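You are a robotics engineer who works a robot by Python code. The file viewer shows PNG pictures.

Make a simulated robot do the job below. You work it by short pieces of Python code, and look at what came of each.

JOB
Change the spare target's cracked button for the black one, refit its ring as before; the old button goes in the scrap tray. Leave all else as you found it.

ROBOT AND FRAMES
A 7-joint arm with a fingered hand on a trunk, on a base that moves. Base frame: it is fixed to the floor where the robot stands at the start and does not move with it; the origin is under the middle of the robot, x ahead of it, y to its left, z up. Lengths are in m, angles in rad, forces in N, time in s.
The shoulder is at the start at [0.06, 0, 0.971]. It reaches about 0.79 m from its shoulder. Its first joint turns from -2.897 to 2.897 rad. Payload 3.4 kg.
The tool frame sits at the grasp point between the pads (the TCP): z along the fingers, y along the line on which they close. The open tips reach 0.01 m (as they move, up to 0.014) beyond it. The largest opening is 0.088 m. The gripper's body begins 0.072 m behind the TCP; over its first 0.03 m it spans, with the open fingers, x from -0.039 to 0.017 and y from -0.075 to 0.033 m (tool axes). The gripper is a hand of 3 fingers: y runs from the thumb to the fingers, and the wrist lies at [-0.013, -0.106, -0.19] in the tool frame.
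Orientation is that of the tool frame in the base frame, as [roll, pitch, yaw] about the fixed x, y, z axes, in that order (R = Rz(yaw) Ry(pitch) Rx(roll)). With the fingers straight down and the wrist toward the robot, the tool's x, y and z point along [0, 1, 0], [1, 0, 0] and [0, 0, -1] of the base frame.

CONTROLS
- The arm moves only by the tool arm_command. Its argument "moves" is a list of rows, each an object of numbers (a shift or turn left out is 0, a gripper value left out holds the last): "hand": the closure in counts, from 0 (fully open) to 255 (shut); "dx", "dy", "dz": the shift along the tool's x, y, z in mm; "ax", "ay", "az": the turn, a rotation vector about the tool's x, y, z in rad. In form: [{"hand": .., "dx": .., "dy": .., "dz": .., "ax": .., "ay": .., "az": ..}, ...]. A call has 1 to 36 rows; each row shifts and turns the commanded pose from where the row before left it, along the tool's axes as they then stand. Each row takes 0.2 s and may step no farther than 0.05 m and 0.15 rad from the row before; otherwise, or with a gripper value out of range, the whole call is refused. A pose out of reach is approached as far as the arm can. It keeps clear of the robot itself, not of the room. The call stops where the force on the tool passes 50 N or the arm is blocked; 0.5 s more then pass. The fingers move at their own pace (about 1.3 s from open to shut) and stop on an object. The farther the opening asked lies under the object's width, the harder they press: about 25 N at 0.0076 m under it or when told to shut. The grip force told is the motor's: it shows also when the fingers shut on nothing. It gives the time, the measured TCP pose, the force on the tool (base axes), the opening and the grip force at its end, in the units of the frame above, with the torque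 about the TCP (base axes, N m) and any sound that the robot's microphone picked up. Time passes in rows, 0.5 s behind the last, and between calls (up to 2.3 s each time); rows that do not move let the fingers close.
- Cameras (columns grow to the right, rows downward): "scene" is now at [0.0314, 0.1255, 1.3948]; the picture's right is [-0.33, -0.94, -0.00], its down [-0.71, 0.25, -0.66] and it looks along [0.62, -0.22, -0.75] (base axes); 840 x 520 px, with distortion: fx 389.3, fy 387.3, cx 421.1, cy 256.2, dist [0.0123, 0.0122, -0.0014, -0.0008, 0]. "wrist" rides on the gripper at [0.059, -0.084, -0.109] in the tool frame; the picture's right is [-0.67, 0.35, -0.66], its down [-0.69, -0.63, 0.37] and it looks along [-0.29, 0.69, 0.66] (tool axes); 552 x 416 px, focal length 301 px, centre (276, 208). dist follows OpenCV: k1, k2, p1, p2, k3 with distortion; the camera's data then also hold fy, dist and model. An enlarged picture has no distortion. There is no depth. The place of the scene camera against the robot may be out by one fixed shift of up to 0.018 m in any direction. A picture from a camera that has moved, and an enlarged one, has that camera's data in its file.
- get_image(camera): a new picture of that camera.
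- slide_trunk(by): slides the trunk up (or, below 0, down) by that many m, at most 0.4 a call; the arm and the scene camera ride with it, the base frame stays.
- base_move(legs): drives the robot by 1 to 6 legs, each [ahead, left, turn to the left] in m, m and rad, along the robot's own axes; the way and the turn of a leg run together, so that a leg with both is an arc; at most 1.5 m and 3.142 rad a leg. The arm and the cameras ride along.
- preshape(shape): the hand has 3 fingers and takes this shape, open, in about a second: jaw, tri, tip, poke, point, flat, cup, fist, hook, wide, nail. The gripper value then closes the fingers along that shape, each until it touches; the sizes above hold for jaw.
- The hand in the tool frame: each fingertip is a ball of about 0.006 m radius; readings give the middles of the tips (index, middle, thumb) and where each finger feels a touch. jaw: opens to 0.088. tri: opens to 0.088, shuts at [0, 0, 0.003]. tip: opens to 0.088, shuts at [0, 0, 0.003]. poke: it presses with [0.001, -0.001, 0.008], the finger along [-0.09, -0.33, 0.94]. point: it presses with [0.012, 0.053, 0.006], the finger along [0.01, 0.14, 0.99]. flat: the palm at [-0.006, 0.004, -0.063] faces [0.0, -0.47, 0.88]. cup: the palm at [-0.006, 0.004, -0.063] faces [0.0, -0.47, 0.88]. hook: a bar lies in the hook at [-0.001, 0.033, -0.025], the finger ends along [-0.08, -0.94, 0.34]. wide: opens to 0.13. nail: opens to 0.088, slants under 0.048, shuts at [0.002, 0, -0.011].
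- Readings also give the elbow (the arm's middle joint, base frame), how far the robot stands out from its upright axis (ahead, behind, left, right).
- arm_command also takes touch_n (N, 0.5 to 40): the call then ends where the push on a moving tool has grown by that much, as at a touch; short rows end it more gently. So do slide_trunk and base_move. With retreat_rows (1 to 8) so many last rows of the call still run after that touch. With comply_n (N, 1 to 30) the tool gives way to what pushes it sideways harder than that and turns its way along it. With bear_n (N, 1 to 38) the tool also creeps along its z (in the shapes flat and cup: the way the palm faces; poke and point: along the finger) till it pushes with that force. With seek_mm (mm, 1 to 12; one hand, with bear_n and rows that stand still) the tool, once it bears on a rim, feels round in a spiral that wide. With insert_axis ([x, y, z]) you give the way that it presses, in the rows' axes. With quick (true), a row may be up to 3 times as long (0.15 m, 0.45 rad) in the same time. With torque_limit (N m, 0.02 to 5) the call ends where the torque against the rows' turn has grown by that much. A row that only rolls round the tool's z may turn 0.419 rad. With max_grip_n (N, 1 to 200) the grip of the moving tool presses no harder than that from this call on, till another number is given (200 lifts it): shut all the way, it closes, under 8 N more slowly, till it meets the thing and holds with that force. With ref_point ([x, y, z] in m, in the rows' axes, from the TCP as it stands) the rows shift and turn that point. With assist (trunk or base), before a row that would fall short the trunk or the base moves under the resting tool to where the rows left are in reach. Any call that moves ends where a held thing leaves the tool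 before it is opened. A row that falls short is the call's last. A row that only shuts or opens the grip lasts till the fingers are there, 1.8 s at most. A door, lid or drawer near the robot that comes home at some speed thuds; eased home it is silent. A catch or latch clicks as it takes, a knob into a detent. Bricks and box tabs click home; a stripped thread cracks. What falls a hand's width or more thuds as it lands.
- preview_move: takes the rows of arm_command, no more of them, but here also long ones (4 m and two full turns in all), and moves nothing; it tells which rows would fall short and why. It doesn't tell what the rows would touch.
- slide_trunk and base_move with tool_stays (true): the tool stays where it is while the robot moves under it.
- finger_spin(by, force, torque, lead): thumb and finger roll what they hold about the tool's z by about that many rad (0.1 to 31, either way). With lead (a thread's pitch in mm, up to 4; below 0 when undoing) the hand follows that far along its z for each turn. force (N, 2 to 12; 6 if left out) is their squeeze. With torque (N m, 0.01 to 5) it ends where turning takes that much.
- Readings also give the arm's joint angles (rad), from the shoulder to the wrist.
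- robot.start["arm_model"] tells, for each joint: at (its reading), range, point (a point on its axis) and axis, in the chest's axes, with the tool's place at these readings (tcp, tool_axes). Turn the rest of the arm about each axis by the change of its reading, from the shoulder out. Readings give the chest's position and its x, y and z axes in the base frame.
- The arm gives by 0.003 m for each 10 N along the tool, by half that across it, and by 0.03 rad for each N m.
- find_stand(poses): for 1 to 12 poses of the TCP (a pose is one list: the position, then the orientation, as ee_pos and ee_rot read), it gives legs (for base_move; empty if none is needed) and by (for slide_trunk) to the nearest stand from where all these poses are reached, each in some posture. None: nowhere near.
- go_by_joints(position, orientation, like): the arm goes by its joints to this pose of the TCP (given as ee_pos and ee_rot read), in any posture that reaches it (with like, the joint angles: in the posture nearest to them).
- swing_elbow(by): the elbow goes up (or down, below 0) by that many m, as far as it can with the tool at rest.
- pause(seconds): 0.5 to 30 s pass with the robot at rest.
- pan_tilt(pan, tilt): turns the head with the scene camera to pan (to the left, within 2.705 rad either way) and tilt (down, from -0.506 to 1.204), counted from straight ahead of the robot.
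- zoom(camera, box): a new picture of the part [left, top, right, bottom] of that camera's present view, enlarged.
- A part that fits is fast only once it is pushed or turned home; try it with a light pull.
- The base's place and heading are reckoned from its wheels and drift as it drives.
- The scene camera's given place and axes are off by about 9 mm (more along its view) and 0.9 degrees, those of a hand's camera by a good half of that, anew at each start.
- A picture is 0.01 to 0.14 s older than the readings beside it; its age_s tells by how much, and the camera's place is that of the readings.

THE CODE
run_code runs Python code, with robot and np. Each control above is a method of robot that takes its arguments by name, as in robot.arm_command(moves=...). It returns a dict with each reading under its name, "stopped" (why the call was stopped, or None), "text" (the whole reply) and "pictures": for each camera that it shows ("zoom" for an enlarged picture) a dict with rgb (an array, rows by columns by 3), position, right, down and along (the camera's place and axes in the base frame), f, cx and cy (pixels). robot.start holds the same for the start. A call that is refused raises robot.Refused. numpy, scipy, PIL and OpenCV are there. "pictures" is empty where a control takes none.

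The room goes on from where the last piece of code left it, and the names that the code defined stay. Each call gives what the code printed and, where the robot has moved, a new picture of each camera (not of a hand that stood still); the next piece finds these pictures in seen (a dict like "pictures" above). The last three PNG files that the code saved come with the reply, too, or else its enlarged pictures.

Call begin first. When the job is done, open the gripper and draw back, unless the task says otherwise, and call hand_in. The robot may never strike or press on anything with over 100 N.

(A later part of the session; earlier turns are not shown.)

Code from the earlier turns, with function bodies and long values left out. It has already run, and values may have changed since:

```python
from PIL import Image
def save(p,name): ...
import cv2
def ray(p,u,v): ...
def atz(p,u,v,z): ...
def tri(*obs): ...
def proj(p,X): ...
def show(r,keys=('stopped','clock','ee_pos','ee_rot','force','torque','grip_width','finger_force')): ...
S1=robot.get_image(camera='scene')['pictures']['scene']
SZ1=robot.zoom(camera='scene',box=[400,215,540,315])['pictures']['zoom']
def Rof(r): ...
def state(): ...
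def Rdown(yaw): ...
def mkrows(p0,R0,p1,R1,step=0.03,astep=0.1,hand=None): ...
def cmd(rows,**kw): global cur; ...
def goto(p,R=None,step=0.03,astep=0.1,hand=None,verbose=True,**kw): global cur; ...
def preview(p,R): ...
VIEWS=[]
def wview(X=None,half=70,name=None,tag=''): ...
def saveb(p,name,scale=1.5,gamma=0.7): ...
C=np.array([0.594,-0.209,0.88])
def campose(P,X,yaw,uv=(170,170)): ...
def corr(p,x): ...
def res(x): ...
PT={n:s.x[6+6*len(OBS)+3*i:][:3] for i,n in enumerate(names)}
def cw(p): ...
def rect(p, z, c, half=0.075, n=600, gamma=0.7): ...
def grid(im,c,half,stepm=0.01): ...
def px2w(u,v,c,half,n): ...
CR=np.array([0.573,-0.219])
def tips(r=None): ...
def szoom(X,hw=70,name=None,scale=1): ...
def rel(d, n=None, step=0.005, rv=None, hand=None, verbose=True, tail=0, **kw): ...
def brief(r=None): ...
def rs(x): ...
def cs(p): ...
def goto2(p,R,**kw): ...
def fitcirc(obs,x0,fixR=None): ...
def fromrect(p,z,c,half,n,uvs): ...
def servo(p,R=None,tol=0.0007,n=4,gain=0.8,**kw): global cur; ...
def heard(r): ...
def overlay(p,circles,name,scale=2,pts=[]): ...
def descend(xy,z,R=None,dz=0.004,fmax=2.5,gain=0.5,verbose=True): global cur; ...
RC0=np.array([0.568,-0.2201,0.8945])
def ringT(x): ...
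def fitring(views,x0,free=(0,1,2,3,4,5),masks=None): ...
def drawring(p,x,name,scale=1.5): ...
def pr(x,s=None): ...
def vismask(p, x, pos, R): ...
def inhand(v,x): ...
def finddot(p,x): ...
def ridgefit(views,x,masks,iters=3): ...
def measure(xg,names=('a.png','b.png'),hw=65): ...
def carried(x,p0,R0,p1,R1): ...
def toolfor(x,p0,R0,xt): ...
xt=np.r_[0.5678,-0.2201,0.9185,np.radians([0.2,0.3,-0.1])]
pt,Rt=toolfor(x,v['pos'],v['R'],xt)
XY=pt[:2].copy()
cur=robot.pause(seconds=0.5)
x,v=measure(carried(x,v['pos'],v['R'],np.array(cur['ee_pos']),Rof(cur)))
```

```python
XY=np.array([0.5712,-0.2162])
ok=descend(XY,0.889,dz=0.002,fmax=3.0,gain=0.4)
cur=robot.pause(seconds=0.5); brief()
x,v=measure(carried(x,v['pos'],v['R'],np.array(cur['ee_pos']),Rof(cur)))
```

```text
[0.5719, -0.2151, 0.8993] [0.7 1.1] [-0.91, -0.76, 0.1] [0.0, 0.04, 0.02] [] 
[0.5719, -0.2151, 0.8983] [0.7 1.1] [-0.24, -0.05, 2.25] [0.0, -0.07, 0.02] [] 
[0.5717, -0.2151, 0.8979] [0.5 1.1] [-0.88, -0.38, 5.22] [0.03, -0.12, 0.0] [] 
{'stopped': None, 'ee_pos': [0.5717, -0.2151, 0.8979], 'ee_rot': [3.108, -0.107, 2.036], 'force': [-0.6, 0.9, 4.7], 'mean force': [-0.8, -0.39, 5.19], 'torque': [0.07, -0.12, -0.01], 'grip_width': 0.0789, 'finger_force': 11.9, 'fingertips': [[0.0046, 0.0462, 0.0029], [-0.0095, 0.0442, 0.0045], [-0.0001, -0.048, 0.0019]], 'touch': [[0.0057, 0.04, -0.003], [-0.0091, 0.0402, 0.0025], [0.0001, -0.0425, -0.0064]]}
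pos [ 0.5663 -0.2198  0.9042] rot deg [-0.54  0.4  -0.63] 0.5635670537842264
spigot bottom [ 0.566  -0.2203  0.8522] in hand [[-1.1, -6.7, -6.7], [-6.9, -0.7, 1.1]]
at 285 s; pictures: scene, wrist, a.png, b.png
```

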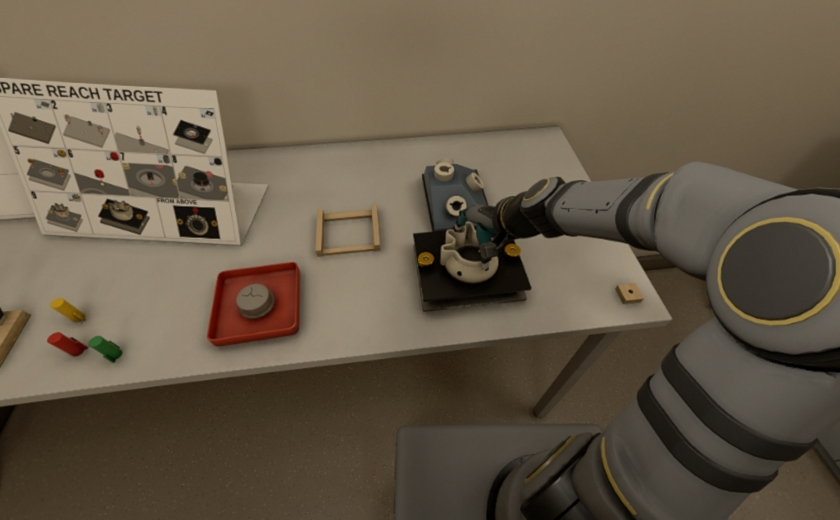

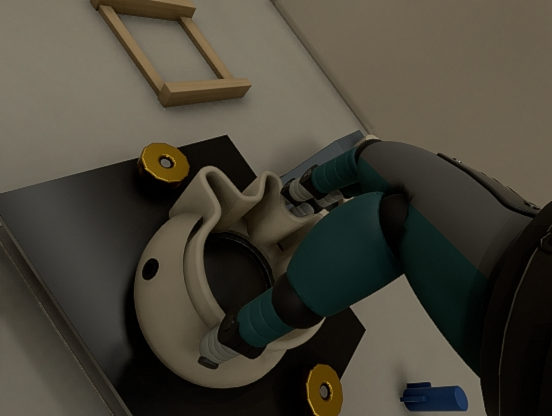

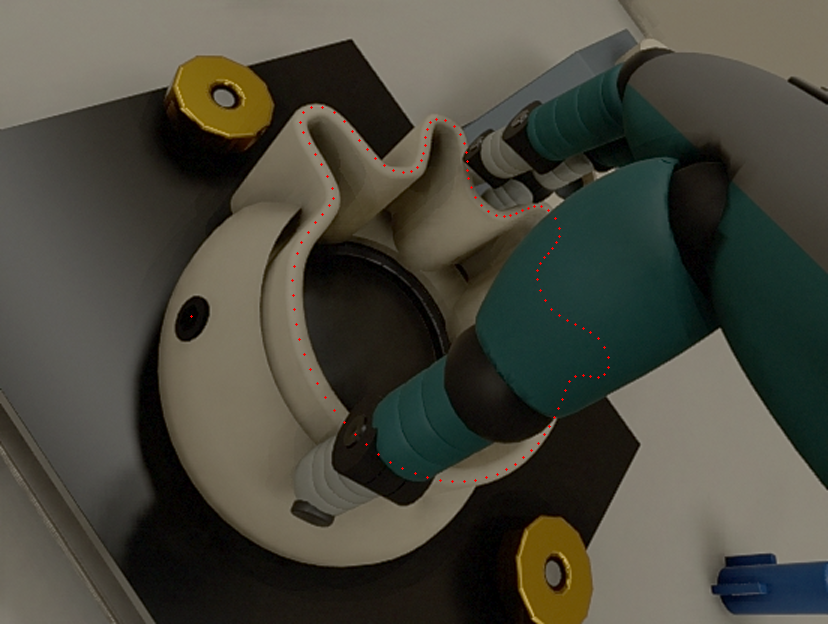

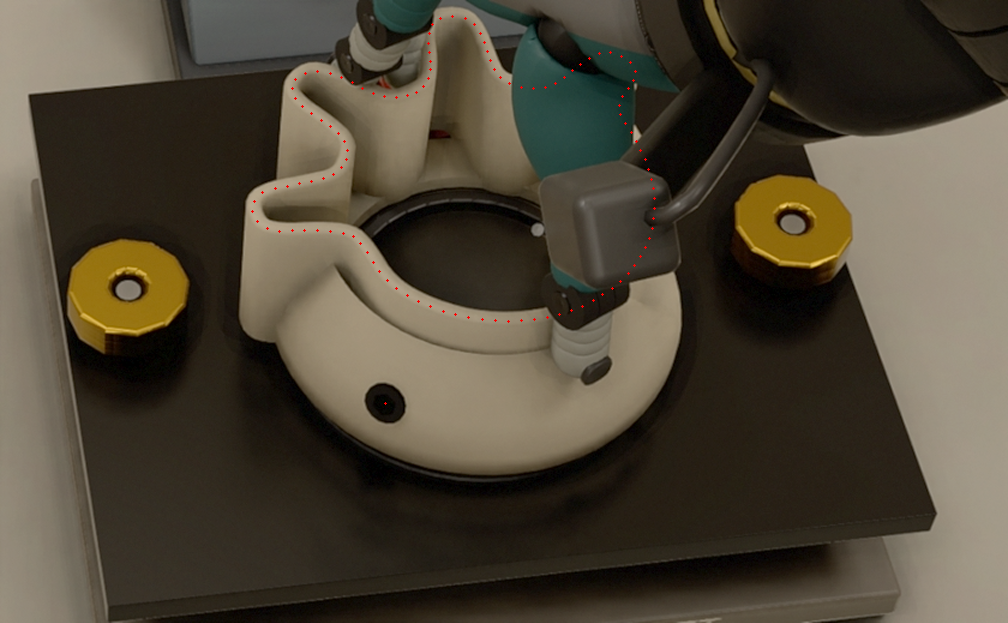

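```python
def step(d,tail=5,**kw):
    r=rel(d,n=1,tail=tail,verbose=False,**kw)
    print(r['ee_pos'],'F',r.get('mean force'),'T',r['torque'],r['grip_width'],heard(r),(r['stopped'] or '')[:40]); return r
step([0,0,0.001])
for i in range(3):
    r=step([-0.0006,-0.0003,0])
    if r['mean force'][2]<1.0: break
```

```text
[0.5717, -0.2151, 0.8979] F [-0.79, -0.38, 5.0] T [0.06, -0.12, 0.04] 0.0789 [] 
[0.5717, -0.2151, 0.8979] F [-1.1, -0.55, 4.82] T [0.05, -0.1, 0.01] 0.0789 [] 
[0.5695, -0.216, 0.8985] F [0.01, 0.93, 4.65] T [0.07, -0.19, 0.01] 0.079 [] 
[0.5695, -0.216, 0.8985] F [0.12, 0.97, 5.31] T [0.09, -0.18, 0.04] 0.079 []
at 290 s; pictures: scene, wrist
```

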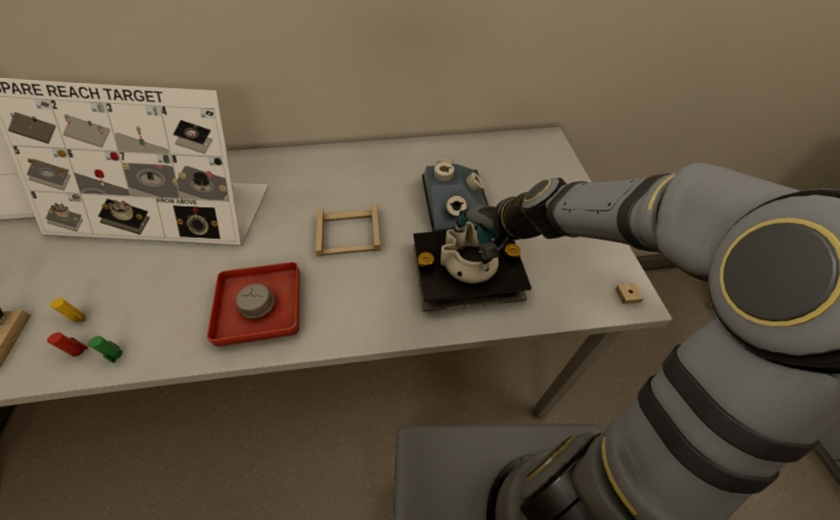

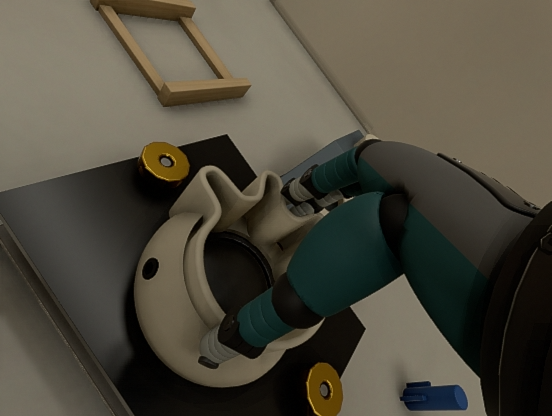

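```python
for i in range(4):
    r=step([0,0,0.0012])
    if r['mean force'][2]<0.3: break
x,v=measure(carried(x,v['pos'],v['R'],np.array(cur['ee_pos']),Rof(cur)))
```

```text
[0.5697, -0.217, 0.8986] F [0.55, 0.43, -0.62] T [0.04, -0.01, 0.0] 0.0792 [] 
pos [ 0.5669 -0.2208  0.9014] rot deg [ 0.49  0.43 -0.55] 0.47747398386678397
spigot bottom [ 0.5666 -0.2204  0.8494] in hand [[-1.9, -4.1, -3.1], [-5.9, -0.9, 1.0]]
at 292 s; pictures: scene, wrist, a.png, b.png
```

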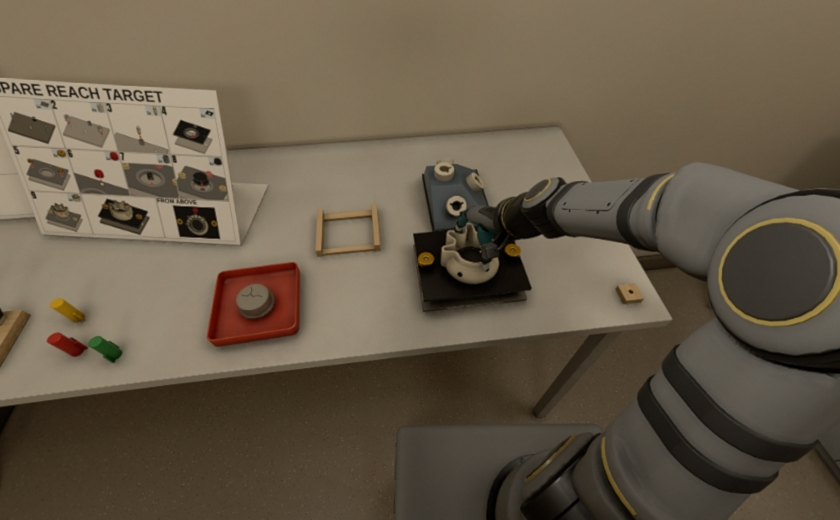

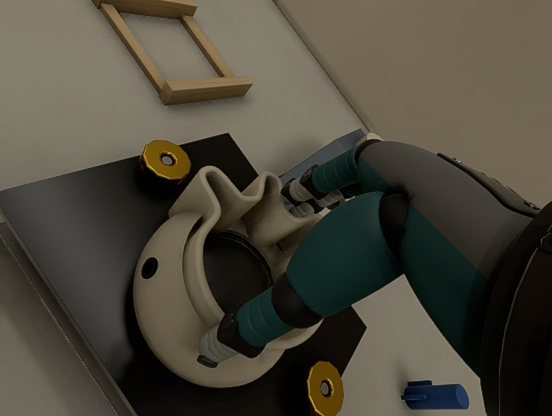

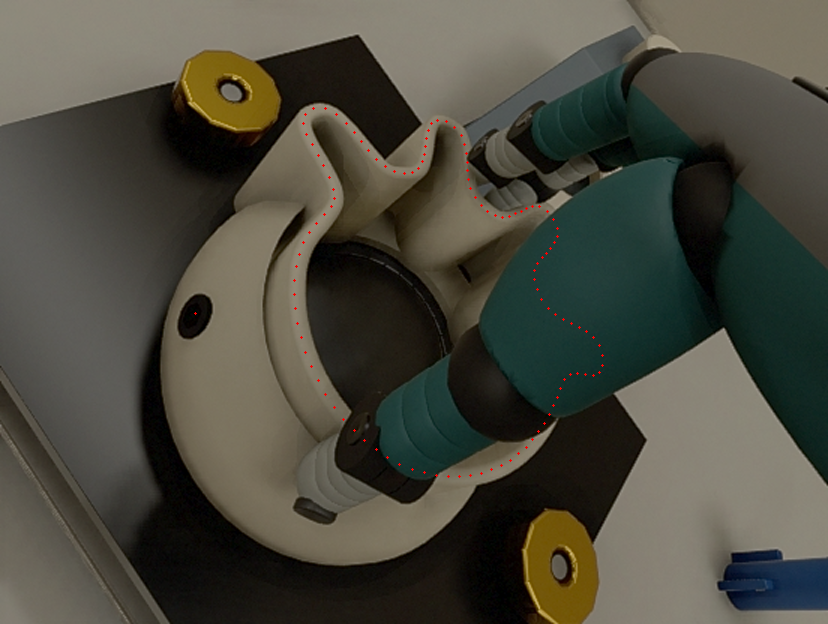

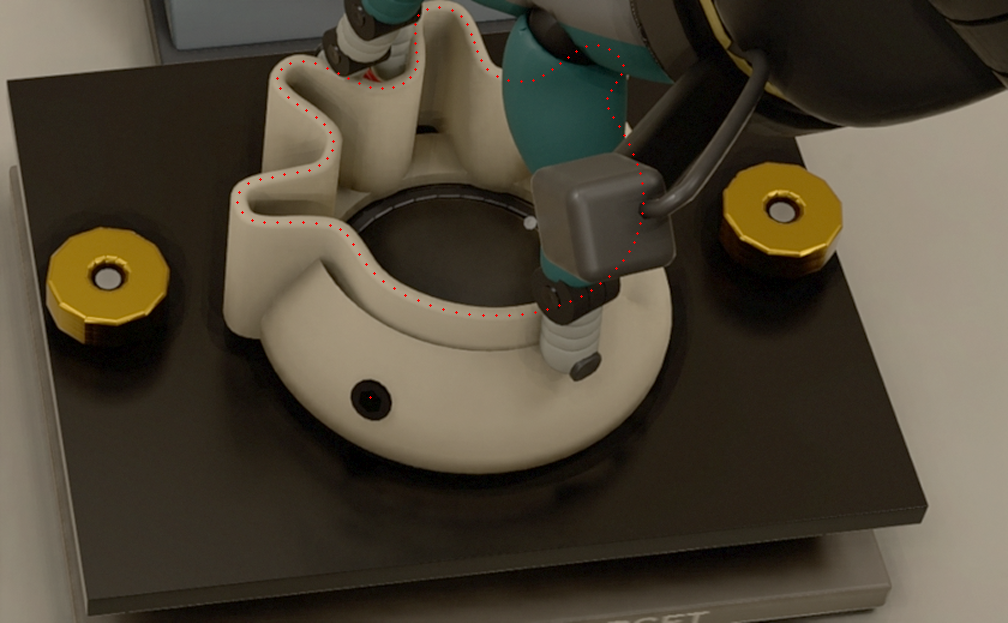

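```python
for i in range(10):
    r=step([0,0,-0.0012],tail=4)
    if r['mean force'][2]>4.0 or heard(r): break
x,v=measure(carried(x,v['pos'],v['R'],np.array(cur['ee_pos']),Rof(cur)))
```

```text
[0.5692, -0.2187, 0.8969] F [1.75, 1.35, 0.34] T [0.04, -0.05, -0.01] 0.0793 [] 
[0.5699, -0.2173, 0.8962] F [1.47, 0.79, -0.59] T [0.06, -0.1, -0.03] 0.0795 [] 
[0.5685, -0.2167, 0.8941] F [0.7, 0.47, -0.1] T [0.0, -0.01, 0.01] 0.0795 [] 
[0.5683, -0.2167, 0.8929] F [1.06, 1.09, -0.07] T [-0.01, -0.04, 0.0] 0.0795 [] 
[0.5686, -0.2154, 0.8924] F [1.55, 0.52, 0.44] T [-0.02, 0.0, -0.03] 0.0795 [] 
[0.5691, -0.2153, 0.8922] F [3.16, 1.84, 2.99] T [-0.02, 0.01, -0.05] 0.0796 ['heard: snap'] 
pos [ 0.5678 -0.2203  0.8952] rot deg [ 0.43  0.78 -0.36] 0.450907655110528
spigot bottom [ 0.5671 -0.2199  0.8432] in hand [[-3.5, -3.3, -3.5], [-5.8, -0.7, 1.2]]
at 298 s; pictures: scene, wrist, a.png, b.png
```

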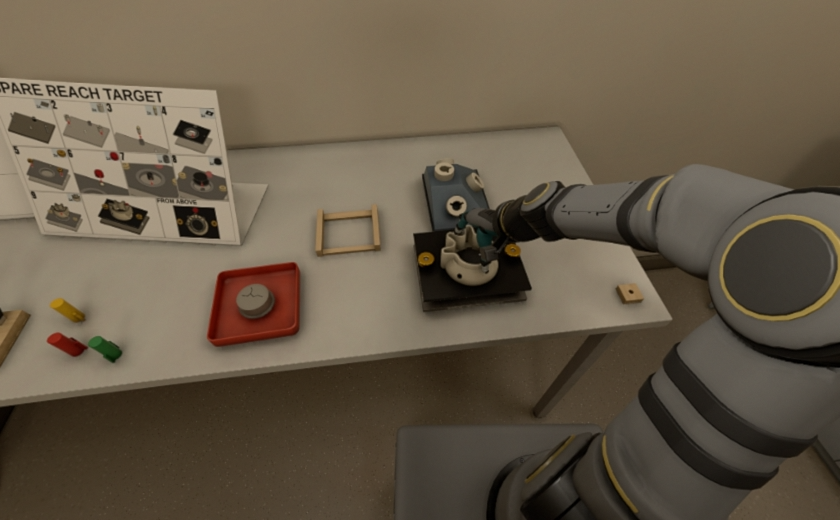

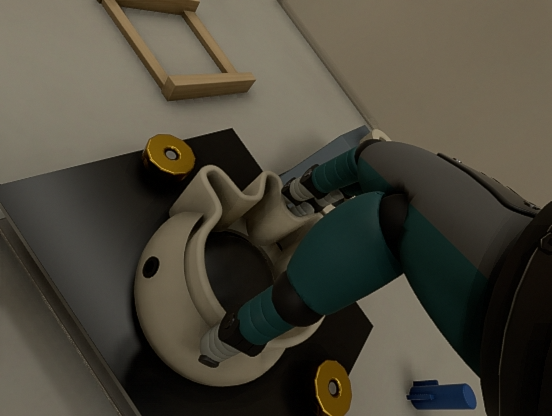

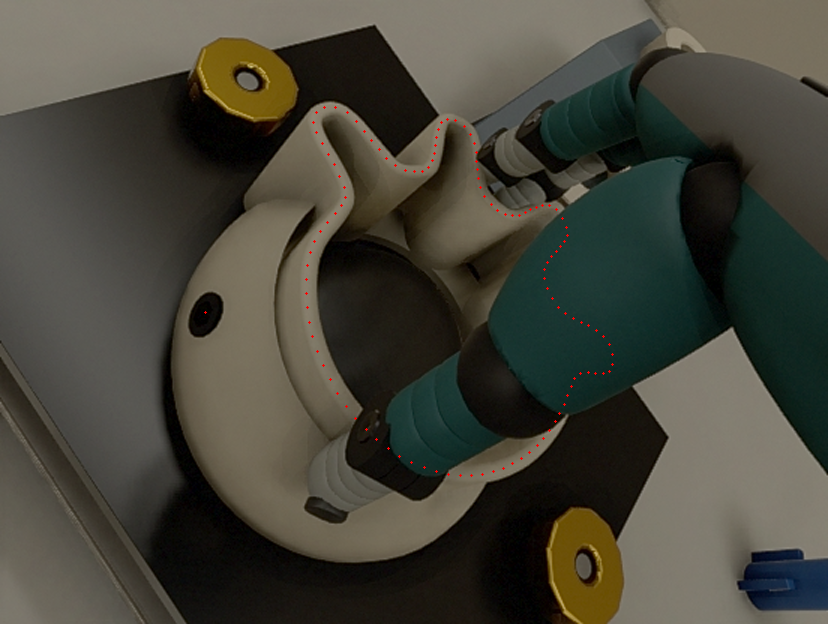

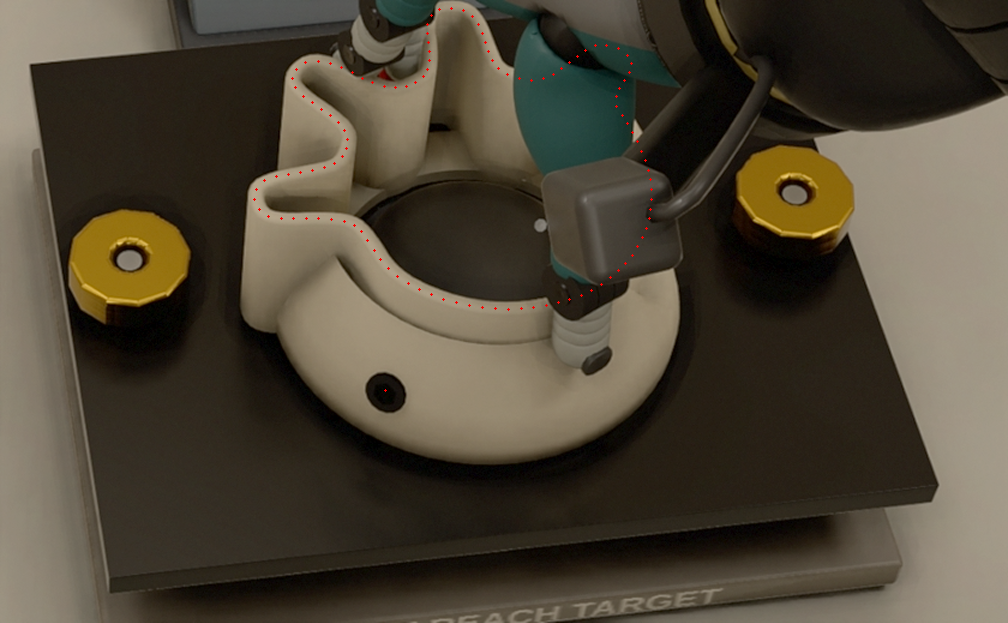

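```python
step([0.0005,0.0003,-0.001])
if cur['mean force'][2]<7: step([0,0,-0.001])
zlow=cur['ee_pos'][2]
for i in range(12):
    f=np.array(cur['mean force'])
    if f[2]<-1.6 or heard(cur): break
    lat=np.clip(f[:2]*0.00008,-0.0003,0.0003)
    step([*lat,0.0007 if f[2]>2 else 0.00035])
brief()
```

```text
[0.5691, -0.2154, 0.8911] F [1.55, -0.15, 5.39] T [-0.01, 0.03, 0.0] 0.0795 [] 
[0.5691, -0.2156, 0.8911] F [1.5, 1.21, 5.72] T [-0.01, 0.02, 0.02] 0.0795 [] 
[0.5691, -0.2156, 0.8911] F [1.77, 1.02, 5.85] T [0.01, -0.01, -0.02] 0.0795 [] 
[0.5691, -0.2154, 0.8913] F [1.53, -0.46, 3.74] T [0.01, 0.01, -0.03] 0.0795 [] 
[0.5691, -0.2154, 0.8913] F [1.44, -0.41, 4.09] T [-0.03, 0.05, 0.01] 0.0795 [] 
[0.5694, -0.2153, 0.8916] F [-0.64, -0.88, 1.55] T [0.01, 0.03, 0.01] 0.0795 [] 
[0.5694, -0.2153, 0.8916] F [-0.83, -0.71, 1.29] T [-0.02, 0.02, -0.05] 0.0795 [] 
[0.5699, -0.2162, 0.8918] F [1.04, 0.86, -0.66] T [0.01, 0.06, -0.01] 0.0795 [] 
[0.5699, -0.2162, 0.8918] F [1.05, 1.56, -1.61] T [-0.03, 0.03, -0.01] 0.0795 [] 
{'stopped': None, 'ee_pos': [0.5699, -0.2162, 0.8918], 'ee_rot': [3.113, -0.11, 2.039], 'force': [1.3, 1.0, -0.6], 'mean force': [1.05, 1.56, -1.61], 'torque': [-0.03, 0.03, -0.01], 'grip_width': 0.0795, 'finger_force': 11.7, 'fingertips': [[0.0051, 0.0468, 0.0029], [-0.0095, 0.0442, 0.0045], [-0.0001, -0.048, 0.0019]], 'touch': [[0.0045, 0.0409, -0.0028], [-0.009, 0.0418, 0.004], [0.0002, -0.0423, -0.0049]]}
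at 310 s; pictures: scene, wrist
```

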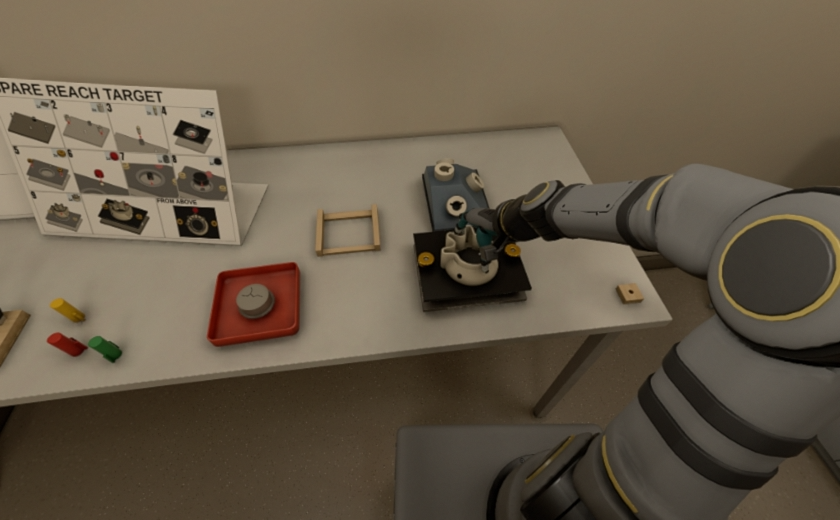

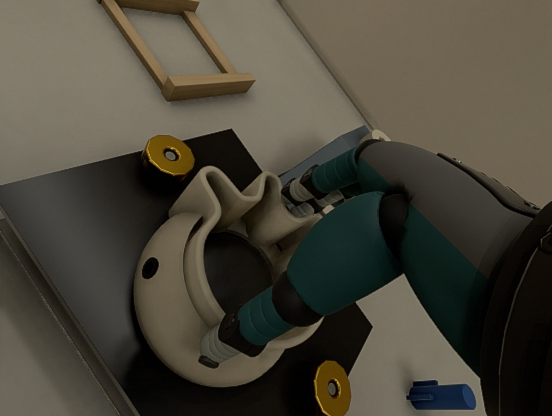

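```python
cur=robot.pause(seconds=1.5); print(cur['mean force'])
for i in range(3):
    if cur['mean force'][2]<-2.0 or heard(cur): break
    step([0,0,0.0003],tail=8)
brief()
for i in range(6):
    r=step([0,0,-0.0008])
    if r['mean force'][2]>4: break
```

```text
[1.09, 1.16, -1.22]
[0.5699, -0.2162, 0.8918] F [1.08, 1.16, -1.22] T [-0.03, 0.03, -0.02] 0.0795 [] 
[0.5699, -0.2162, 0.8918] F [1.15, 1.75, -1.14] T [0.01, 0.05, -0.03] 0.0795 [] 
[0.5698, -0.2163, 0.8921] F [0.98, 1.64, -4.1] T [-0.02, 0.04, -0.03] 0.0796 [] 
{'stopped': None, 'ee_pos': [0.5698, -0.2163, 0.8921], 'ee_rot': [3.115, -0.108, 2.039], 'force': [1.0, 1.7, -3.3], 'mean force': [0.98, 1.64, -4.1], 'torque': [-0.02, 0.04, -0.03], 'grip_width': 0.0796, 'finger_force': 11.9, 'fingertips': [[0.0051, 0.0468, 0.0029], [-0.0095, 0.0442, 0.0045], [-0.0001, -0.048, 0.0019]], 'touch': [[0.0052, 0.0409, -0.0025], [-0.0089, 0.0412, 0.0041], [0.0002, -0.0418, -0.0045]]}
[0.5698, -0.2161, 0.892] F [1.19, 0.01, -2.87] T [-0.01, 0.07, 0.01] 0.0796 [] 
[0.5697, -0.2159, 0.8917] F [0.92, -0.86, -0.21] T [0.03, 0.05, -0.02] 0.0796 [] 
[0.5697, -0.2159, 0.8915] F [1.02, -1.18, 2.65] T [0.0, 0.03, -0.01] 0.0796 [] 
[0.5697, -0.2161, 0.8914] F [1.17, 0.2, 3.11] T [0.0, 0.03, 0.0] 0.0796 [] 
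[0.5699, -0.2152, 0.89] F [1.08, -0.43, 5.43] T [0.04, 0.01, -0.06] 0.0796 []
at 324 s; pictures: scene, wrist
```

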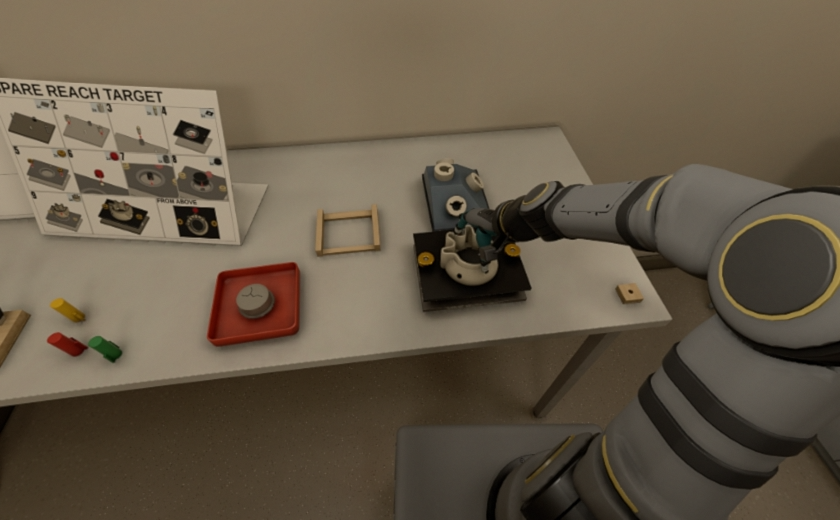

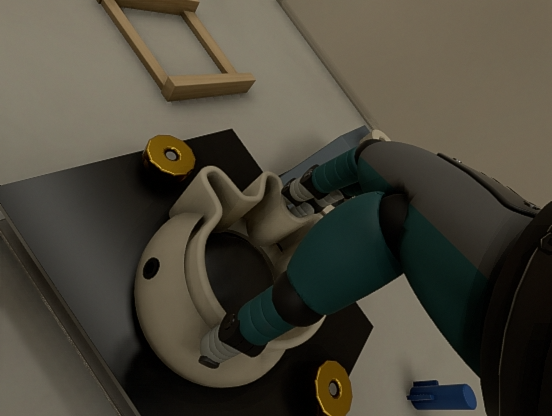

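```python
r=cmd([{'hand':70}]); brief(); print(heard(r))
r=cmd([{'hand':45}]); brief(); print(heard(r))
r=rel([0,0,0.03],step=0.004,tail=1,touch_n=3); print(heard(r))
VE=[wview(np.array([0.572,-0.217,0.895]),150,None,'end_hover')]
r=rel([0,0,0.07],step=0.015)
for P,yaw,uv in [([0.594,-0.209,1.15],45,(135,215)),([0.52,-0.33,1.10],80,(170,170))]:
    p,R,a=campose(P,C,yaw,uv); goto(p,R); cur=state(); VE.append(wview(C,125,None,'end'))
x0=np.r_[RC0,0,0,0]
pr(*fitring([cw(VE[1]['Z']),cw(VE[2]['Z'])],x0))
pr(*fitring([cw(VIEWS[1]['Z']),cw(VIEWS[2]['Z'])],x0))
a=rect(cw(VIEWS[1]['Z']),0.8945,CR,0.09,600); b=rect(cw(VE[1]['Z']),0.8945,CR,0.09,600)
Image.fromarray(np.hstack([grid(a,CR,0.09),grid(b,CR,0.09)])).save('a.png')
saveb(VE[2]['Z'],'b.png')
```

```text
{'stopped': None, 'ee_pos': [0.5699, -0.2148, 0.8902], 'ee_rot': [3.113, -0.107, 2.037], 'force': [1.1, -0.3, 1.0], 'mean force': [0.33, -0.25, 0.45], 'torque': [0.0, -0.01, 0.0], 'grip_width': 0.0907, 'finger_force': 0.0, 'fingertips': [[0.0049, 0.0501, 0.0026], [-0.0093, 0.0532, 0.002], [-0.0003, -0.0545, 0.0004]], 'touch': [[0.0089, 0.0445, -0.0022], None, None]}
[]
{'stopped': None, 'ee_pos': [0.5698, -0.2148, 0.8901], 'ee_rot': [3.114, -0.108, 2.038], 'force': [0.5, -0.4, -0.3], 'mean force': [0.02, -0.02, 0.09], 'torque': [0.01, -0.05, 0.0], 'grip_width': 0.1024, 'finger_force': 0.0, 'fingertips': [[0.0054, 0.0598, -0.0026], [-0.0105, 0.0598, -0.0022], [0.0003, -0.0594, -0.0026]]}
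[]
rel None pos [0.5695, -0.2161, 0.9195] moved [-0.3 -1.3 29.4] rot [3.113, -0.108, 2.036] F [0.6, -0.8, 0.0] T [0.0, 0.02, 0.01] w 0.1024 0.1
[]
rel None pos [0.5689, -0.218, 0.9887] moved [-0.6 -1.9 69.2] rot [3.113, -0.108, 2.036] F [0.2, 0.1, 0.6] T [0.02, -0.01, 0.0] w 0.1022 0.0
-> None pos [0.6542, -0.2338, 1.0119] err [ 1.8  1.8 -1.5] rot [ 0.   -0.32  0.14] F [-0.4, -1.1, 0.3] w 0.1021 0.1
-> None pos [0.6177, -0.2866, 0.9977] err [-0.8 -1.2  3. ] rot [-0.17 -0.03 -0.11] F [-0.7, 0.5, -0.5] w 0.1022 0.0
pos [ 0.5673 -0.2204  0.8942] rot deg [-0.24  0.89  0.04] 1.1176629994830067
pos [ 0.568  -0.2203  0.8956] rot deg [0.78 1.83 0.46] 1.1590998658987748
at 340 s; pictures: scene, wrist, a.png, b.png
```

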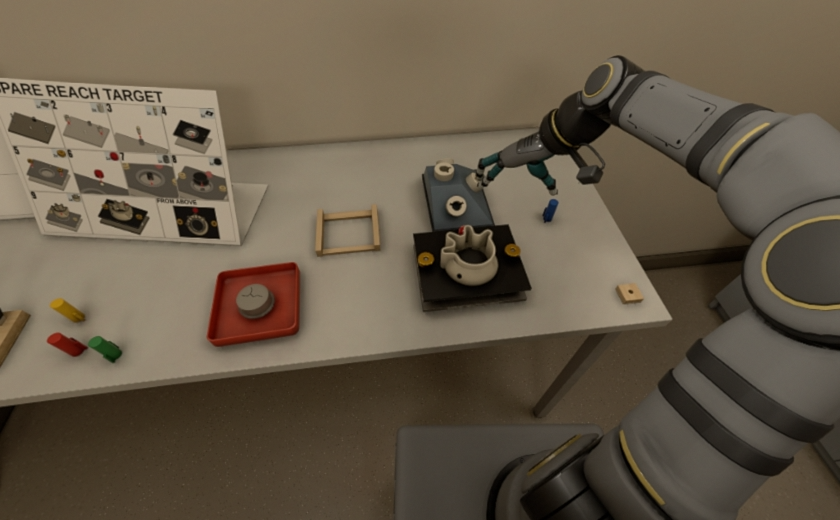

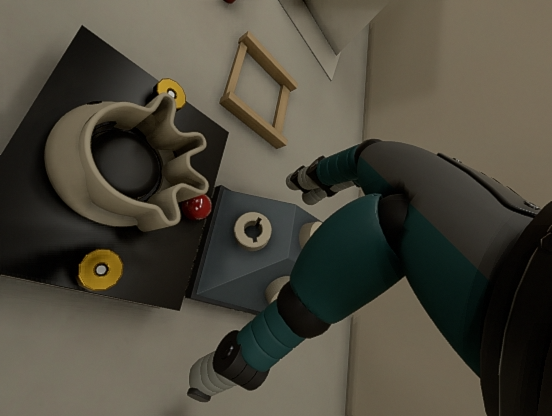

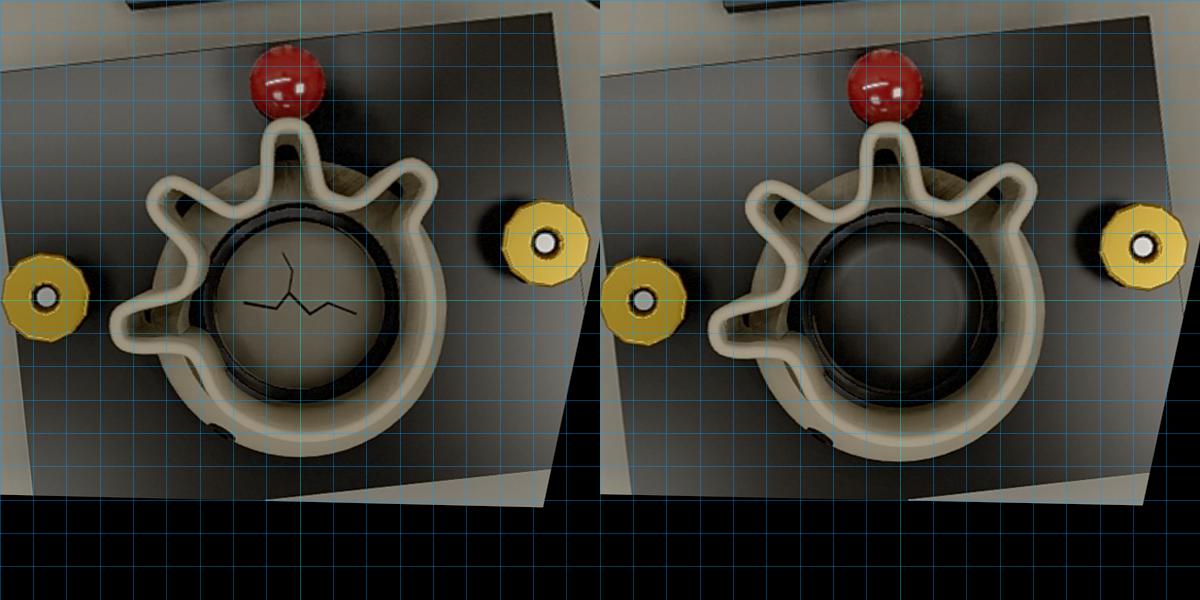

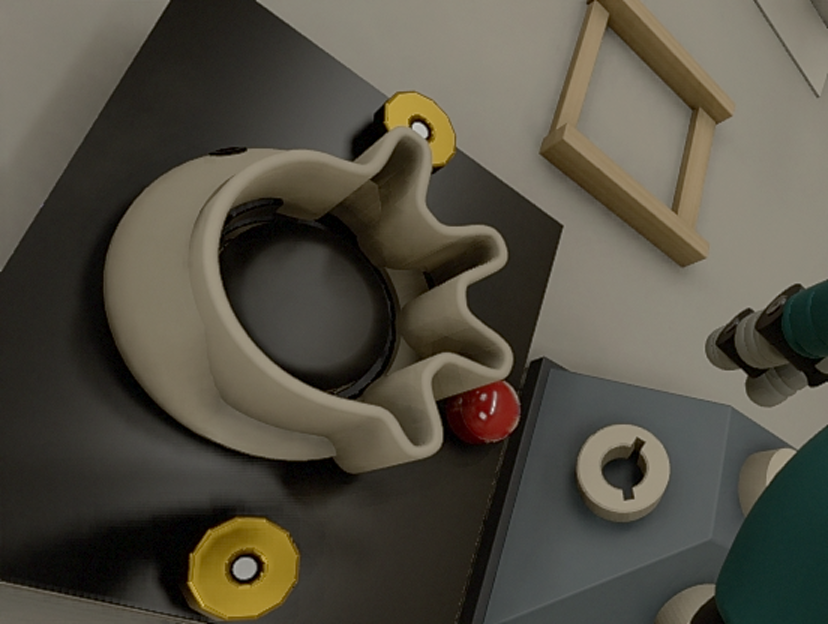

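```python
goto([0.56,-0.34,1.08],Rdown(55))
cur=robot.preshape(shape='jaw'); r=cmd([{'hand':0}],max_grip_n=200)
print(preview([0.33,-0.57,1.09],Rdown(0)))
goto([0.33,-0.57,1.09],Rdown(0)); cur=robot.pause(seconds=2); brief()
S2=robot.get_image(camera='scene')['pictures']['scene']
SZ2=robot.zoom(camera='scene',box=[400,215,540,315])['pictures']['zoom']
Image.fromarray(np.vstack([SZ1['rgb'],SZ2['rgb']])).save('a.png')
g1=cv2.cvtColor(S1['rgb'],cv2.COLOR_RGB2GRAY); g2=cv2.cvtColor(S2['rgb'],cv2.COLOR_RGB2GRAY)
Image.fromarray(cv2.resize(np.stack([g1,g2,g2],2),None,fx=1.5,fy=1.5)).save('b.png')
robot.pan_tilt(pan=0.7,tilt=0.75); save(robot.get_image(camera='scene')['pictures']['scene'],'c.png'); robot.pan_tilt(pan=0.0,tilt=0.9)
```

```text
-> None pos [0.5616, -0.3387, 1.0796] err [ 1.6  1.3 -0.4] rot [0.04 0.11 0.3 ] F [-0.2, 0.6, 0.3] w 0.1024 0.1
every row is in reach
fingertips at the last pose, as now bent (base frame): [[0.375, -0.565, 1.087], [0.378, -0.58, 1.087], [0.278, -0.57, 1.089]]
-> None pos [0.3266, -0.5698, 1.0905] err [-3.4  0.2  0.5] rot [-0.17 -0.09 -0.1 ] F [0.2, 0.4, -0.4] w 0.0864 0.0
{'stopped': None, 'ee_pos': [0.3267, -0.5698, 1.0905], 'ee_rot': [3.14, 0.003, 1.569], 'force': [0.0, 0.3, -0.1], 'mean force': [-0.08, 0.3, 0.13], 'torque': [-0.02, -0.04, 0.04], 'grip_width': 0.0864, 'finger_force': 0.0, 'fingertips': [[0.0046, 0.0468, 0.0031], [-0.01, 0.0499, 0.0028], [-0.0001, -0.0493, 0.0019]]}
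at 351 s; pictures: scene, wrist, a.png, b.png, c.png
```

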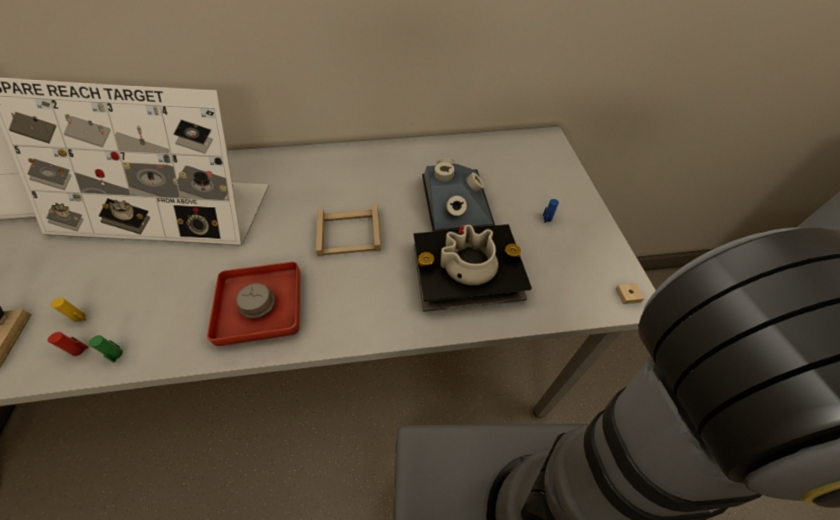

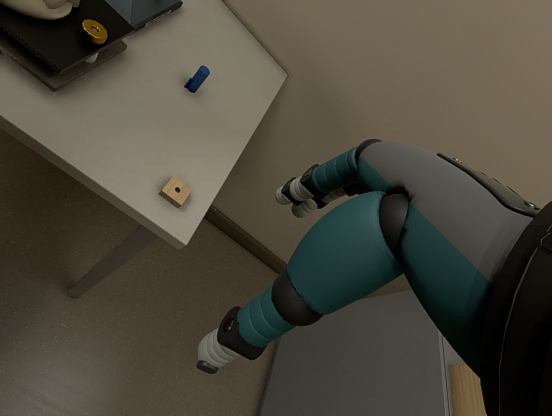

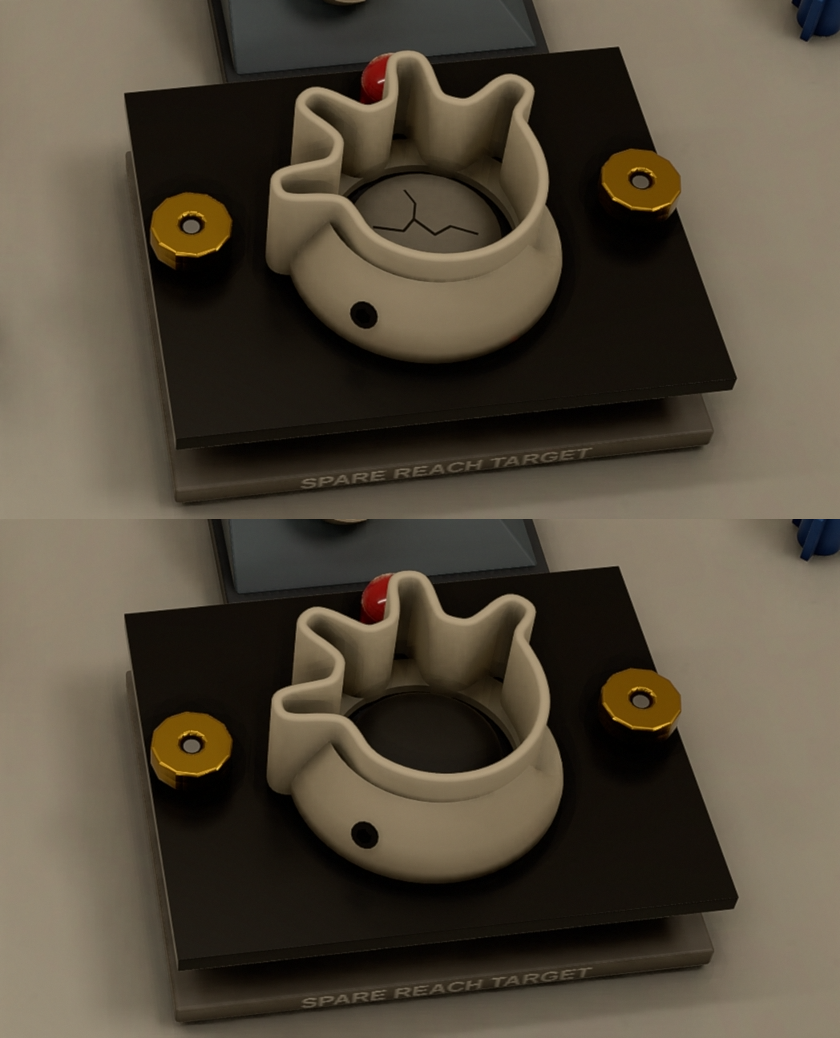

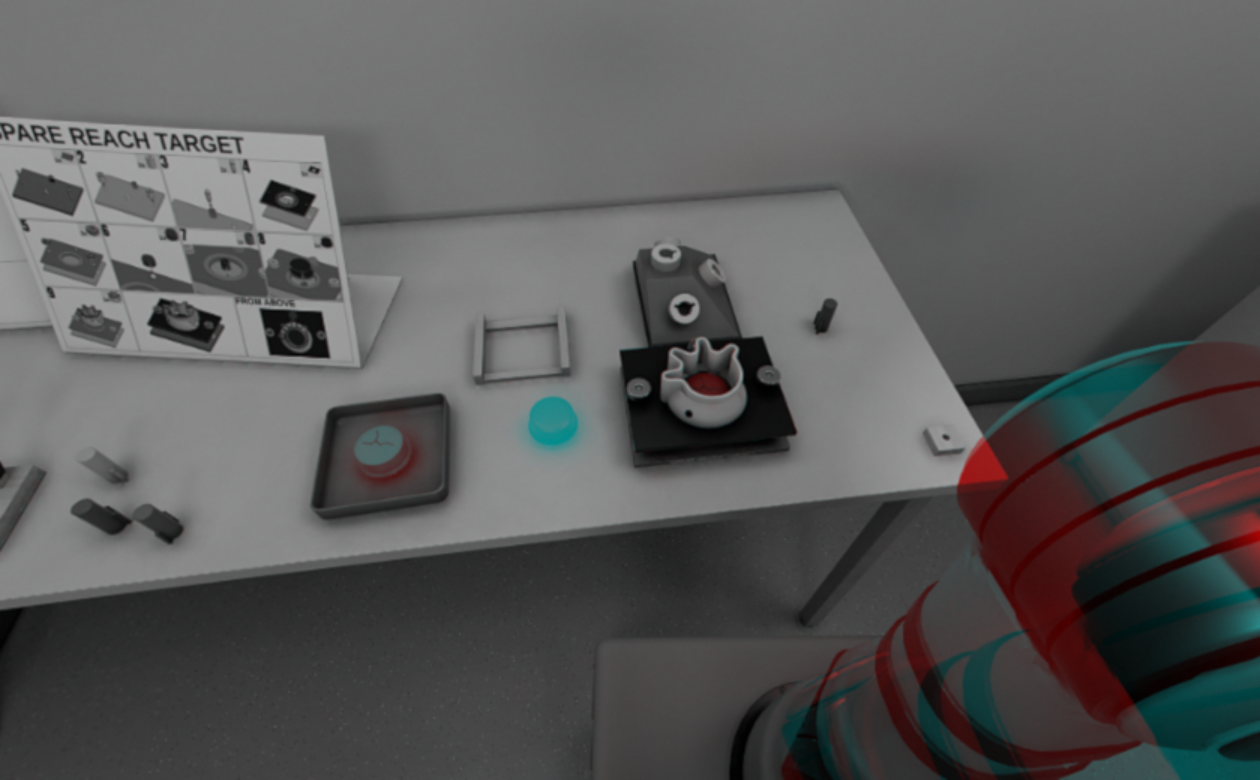

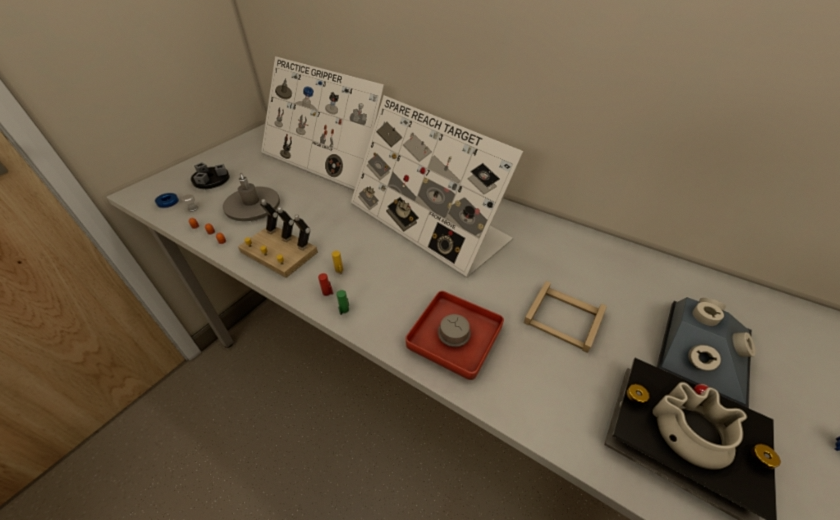

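Request:
hand_in()

```text
Handed in.
```

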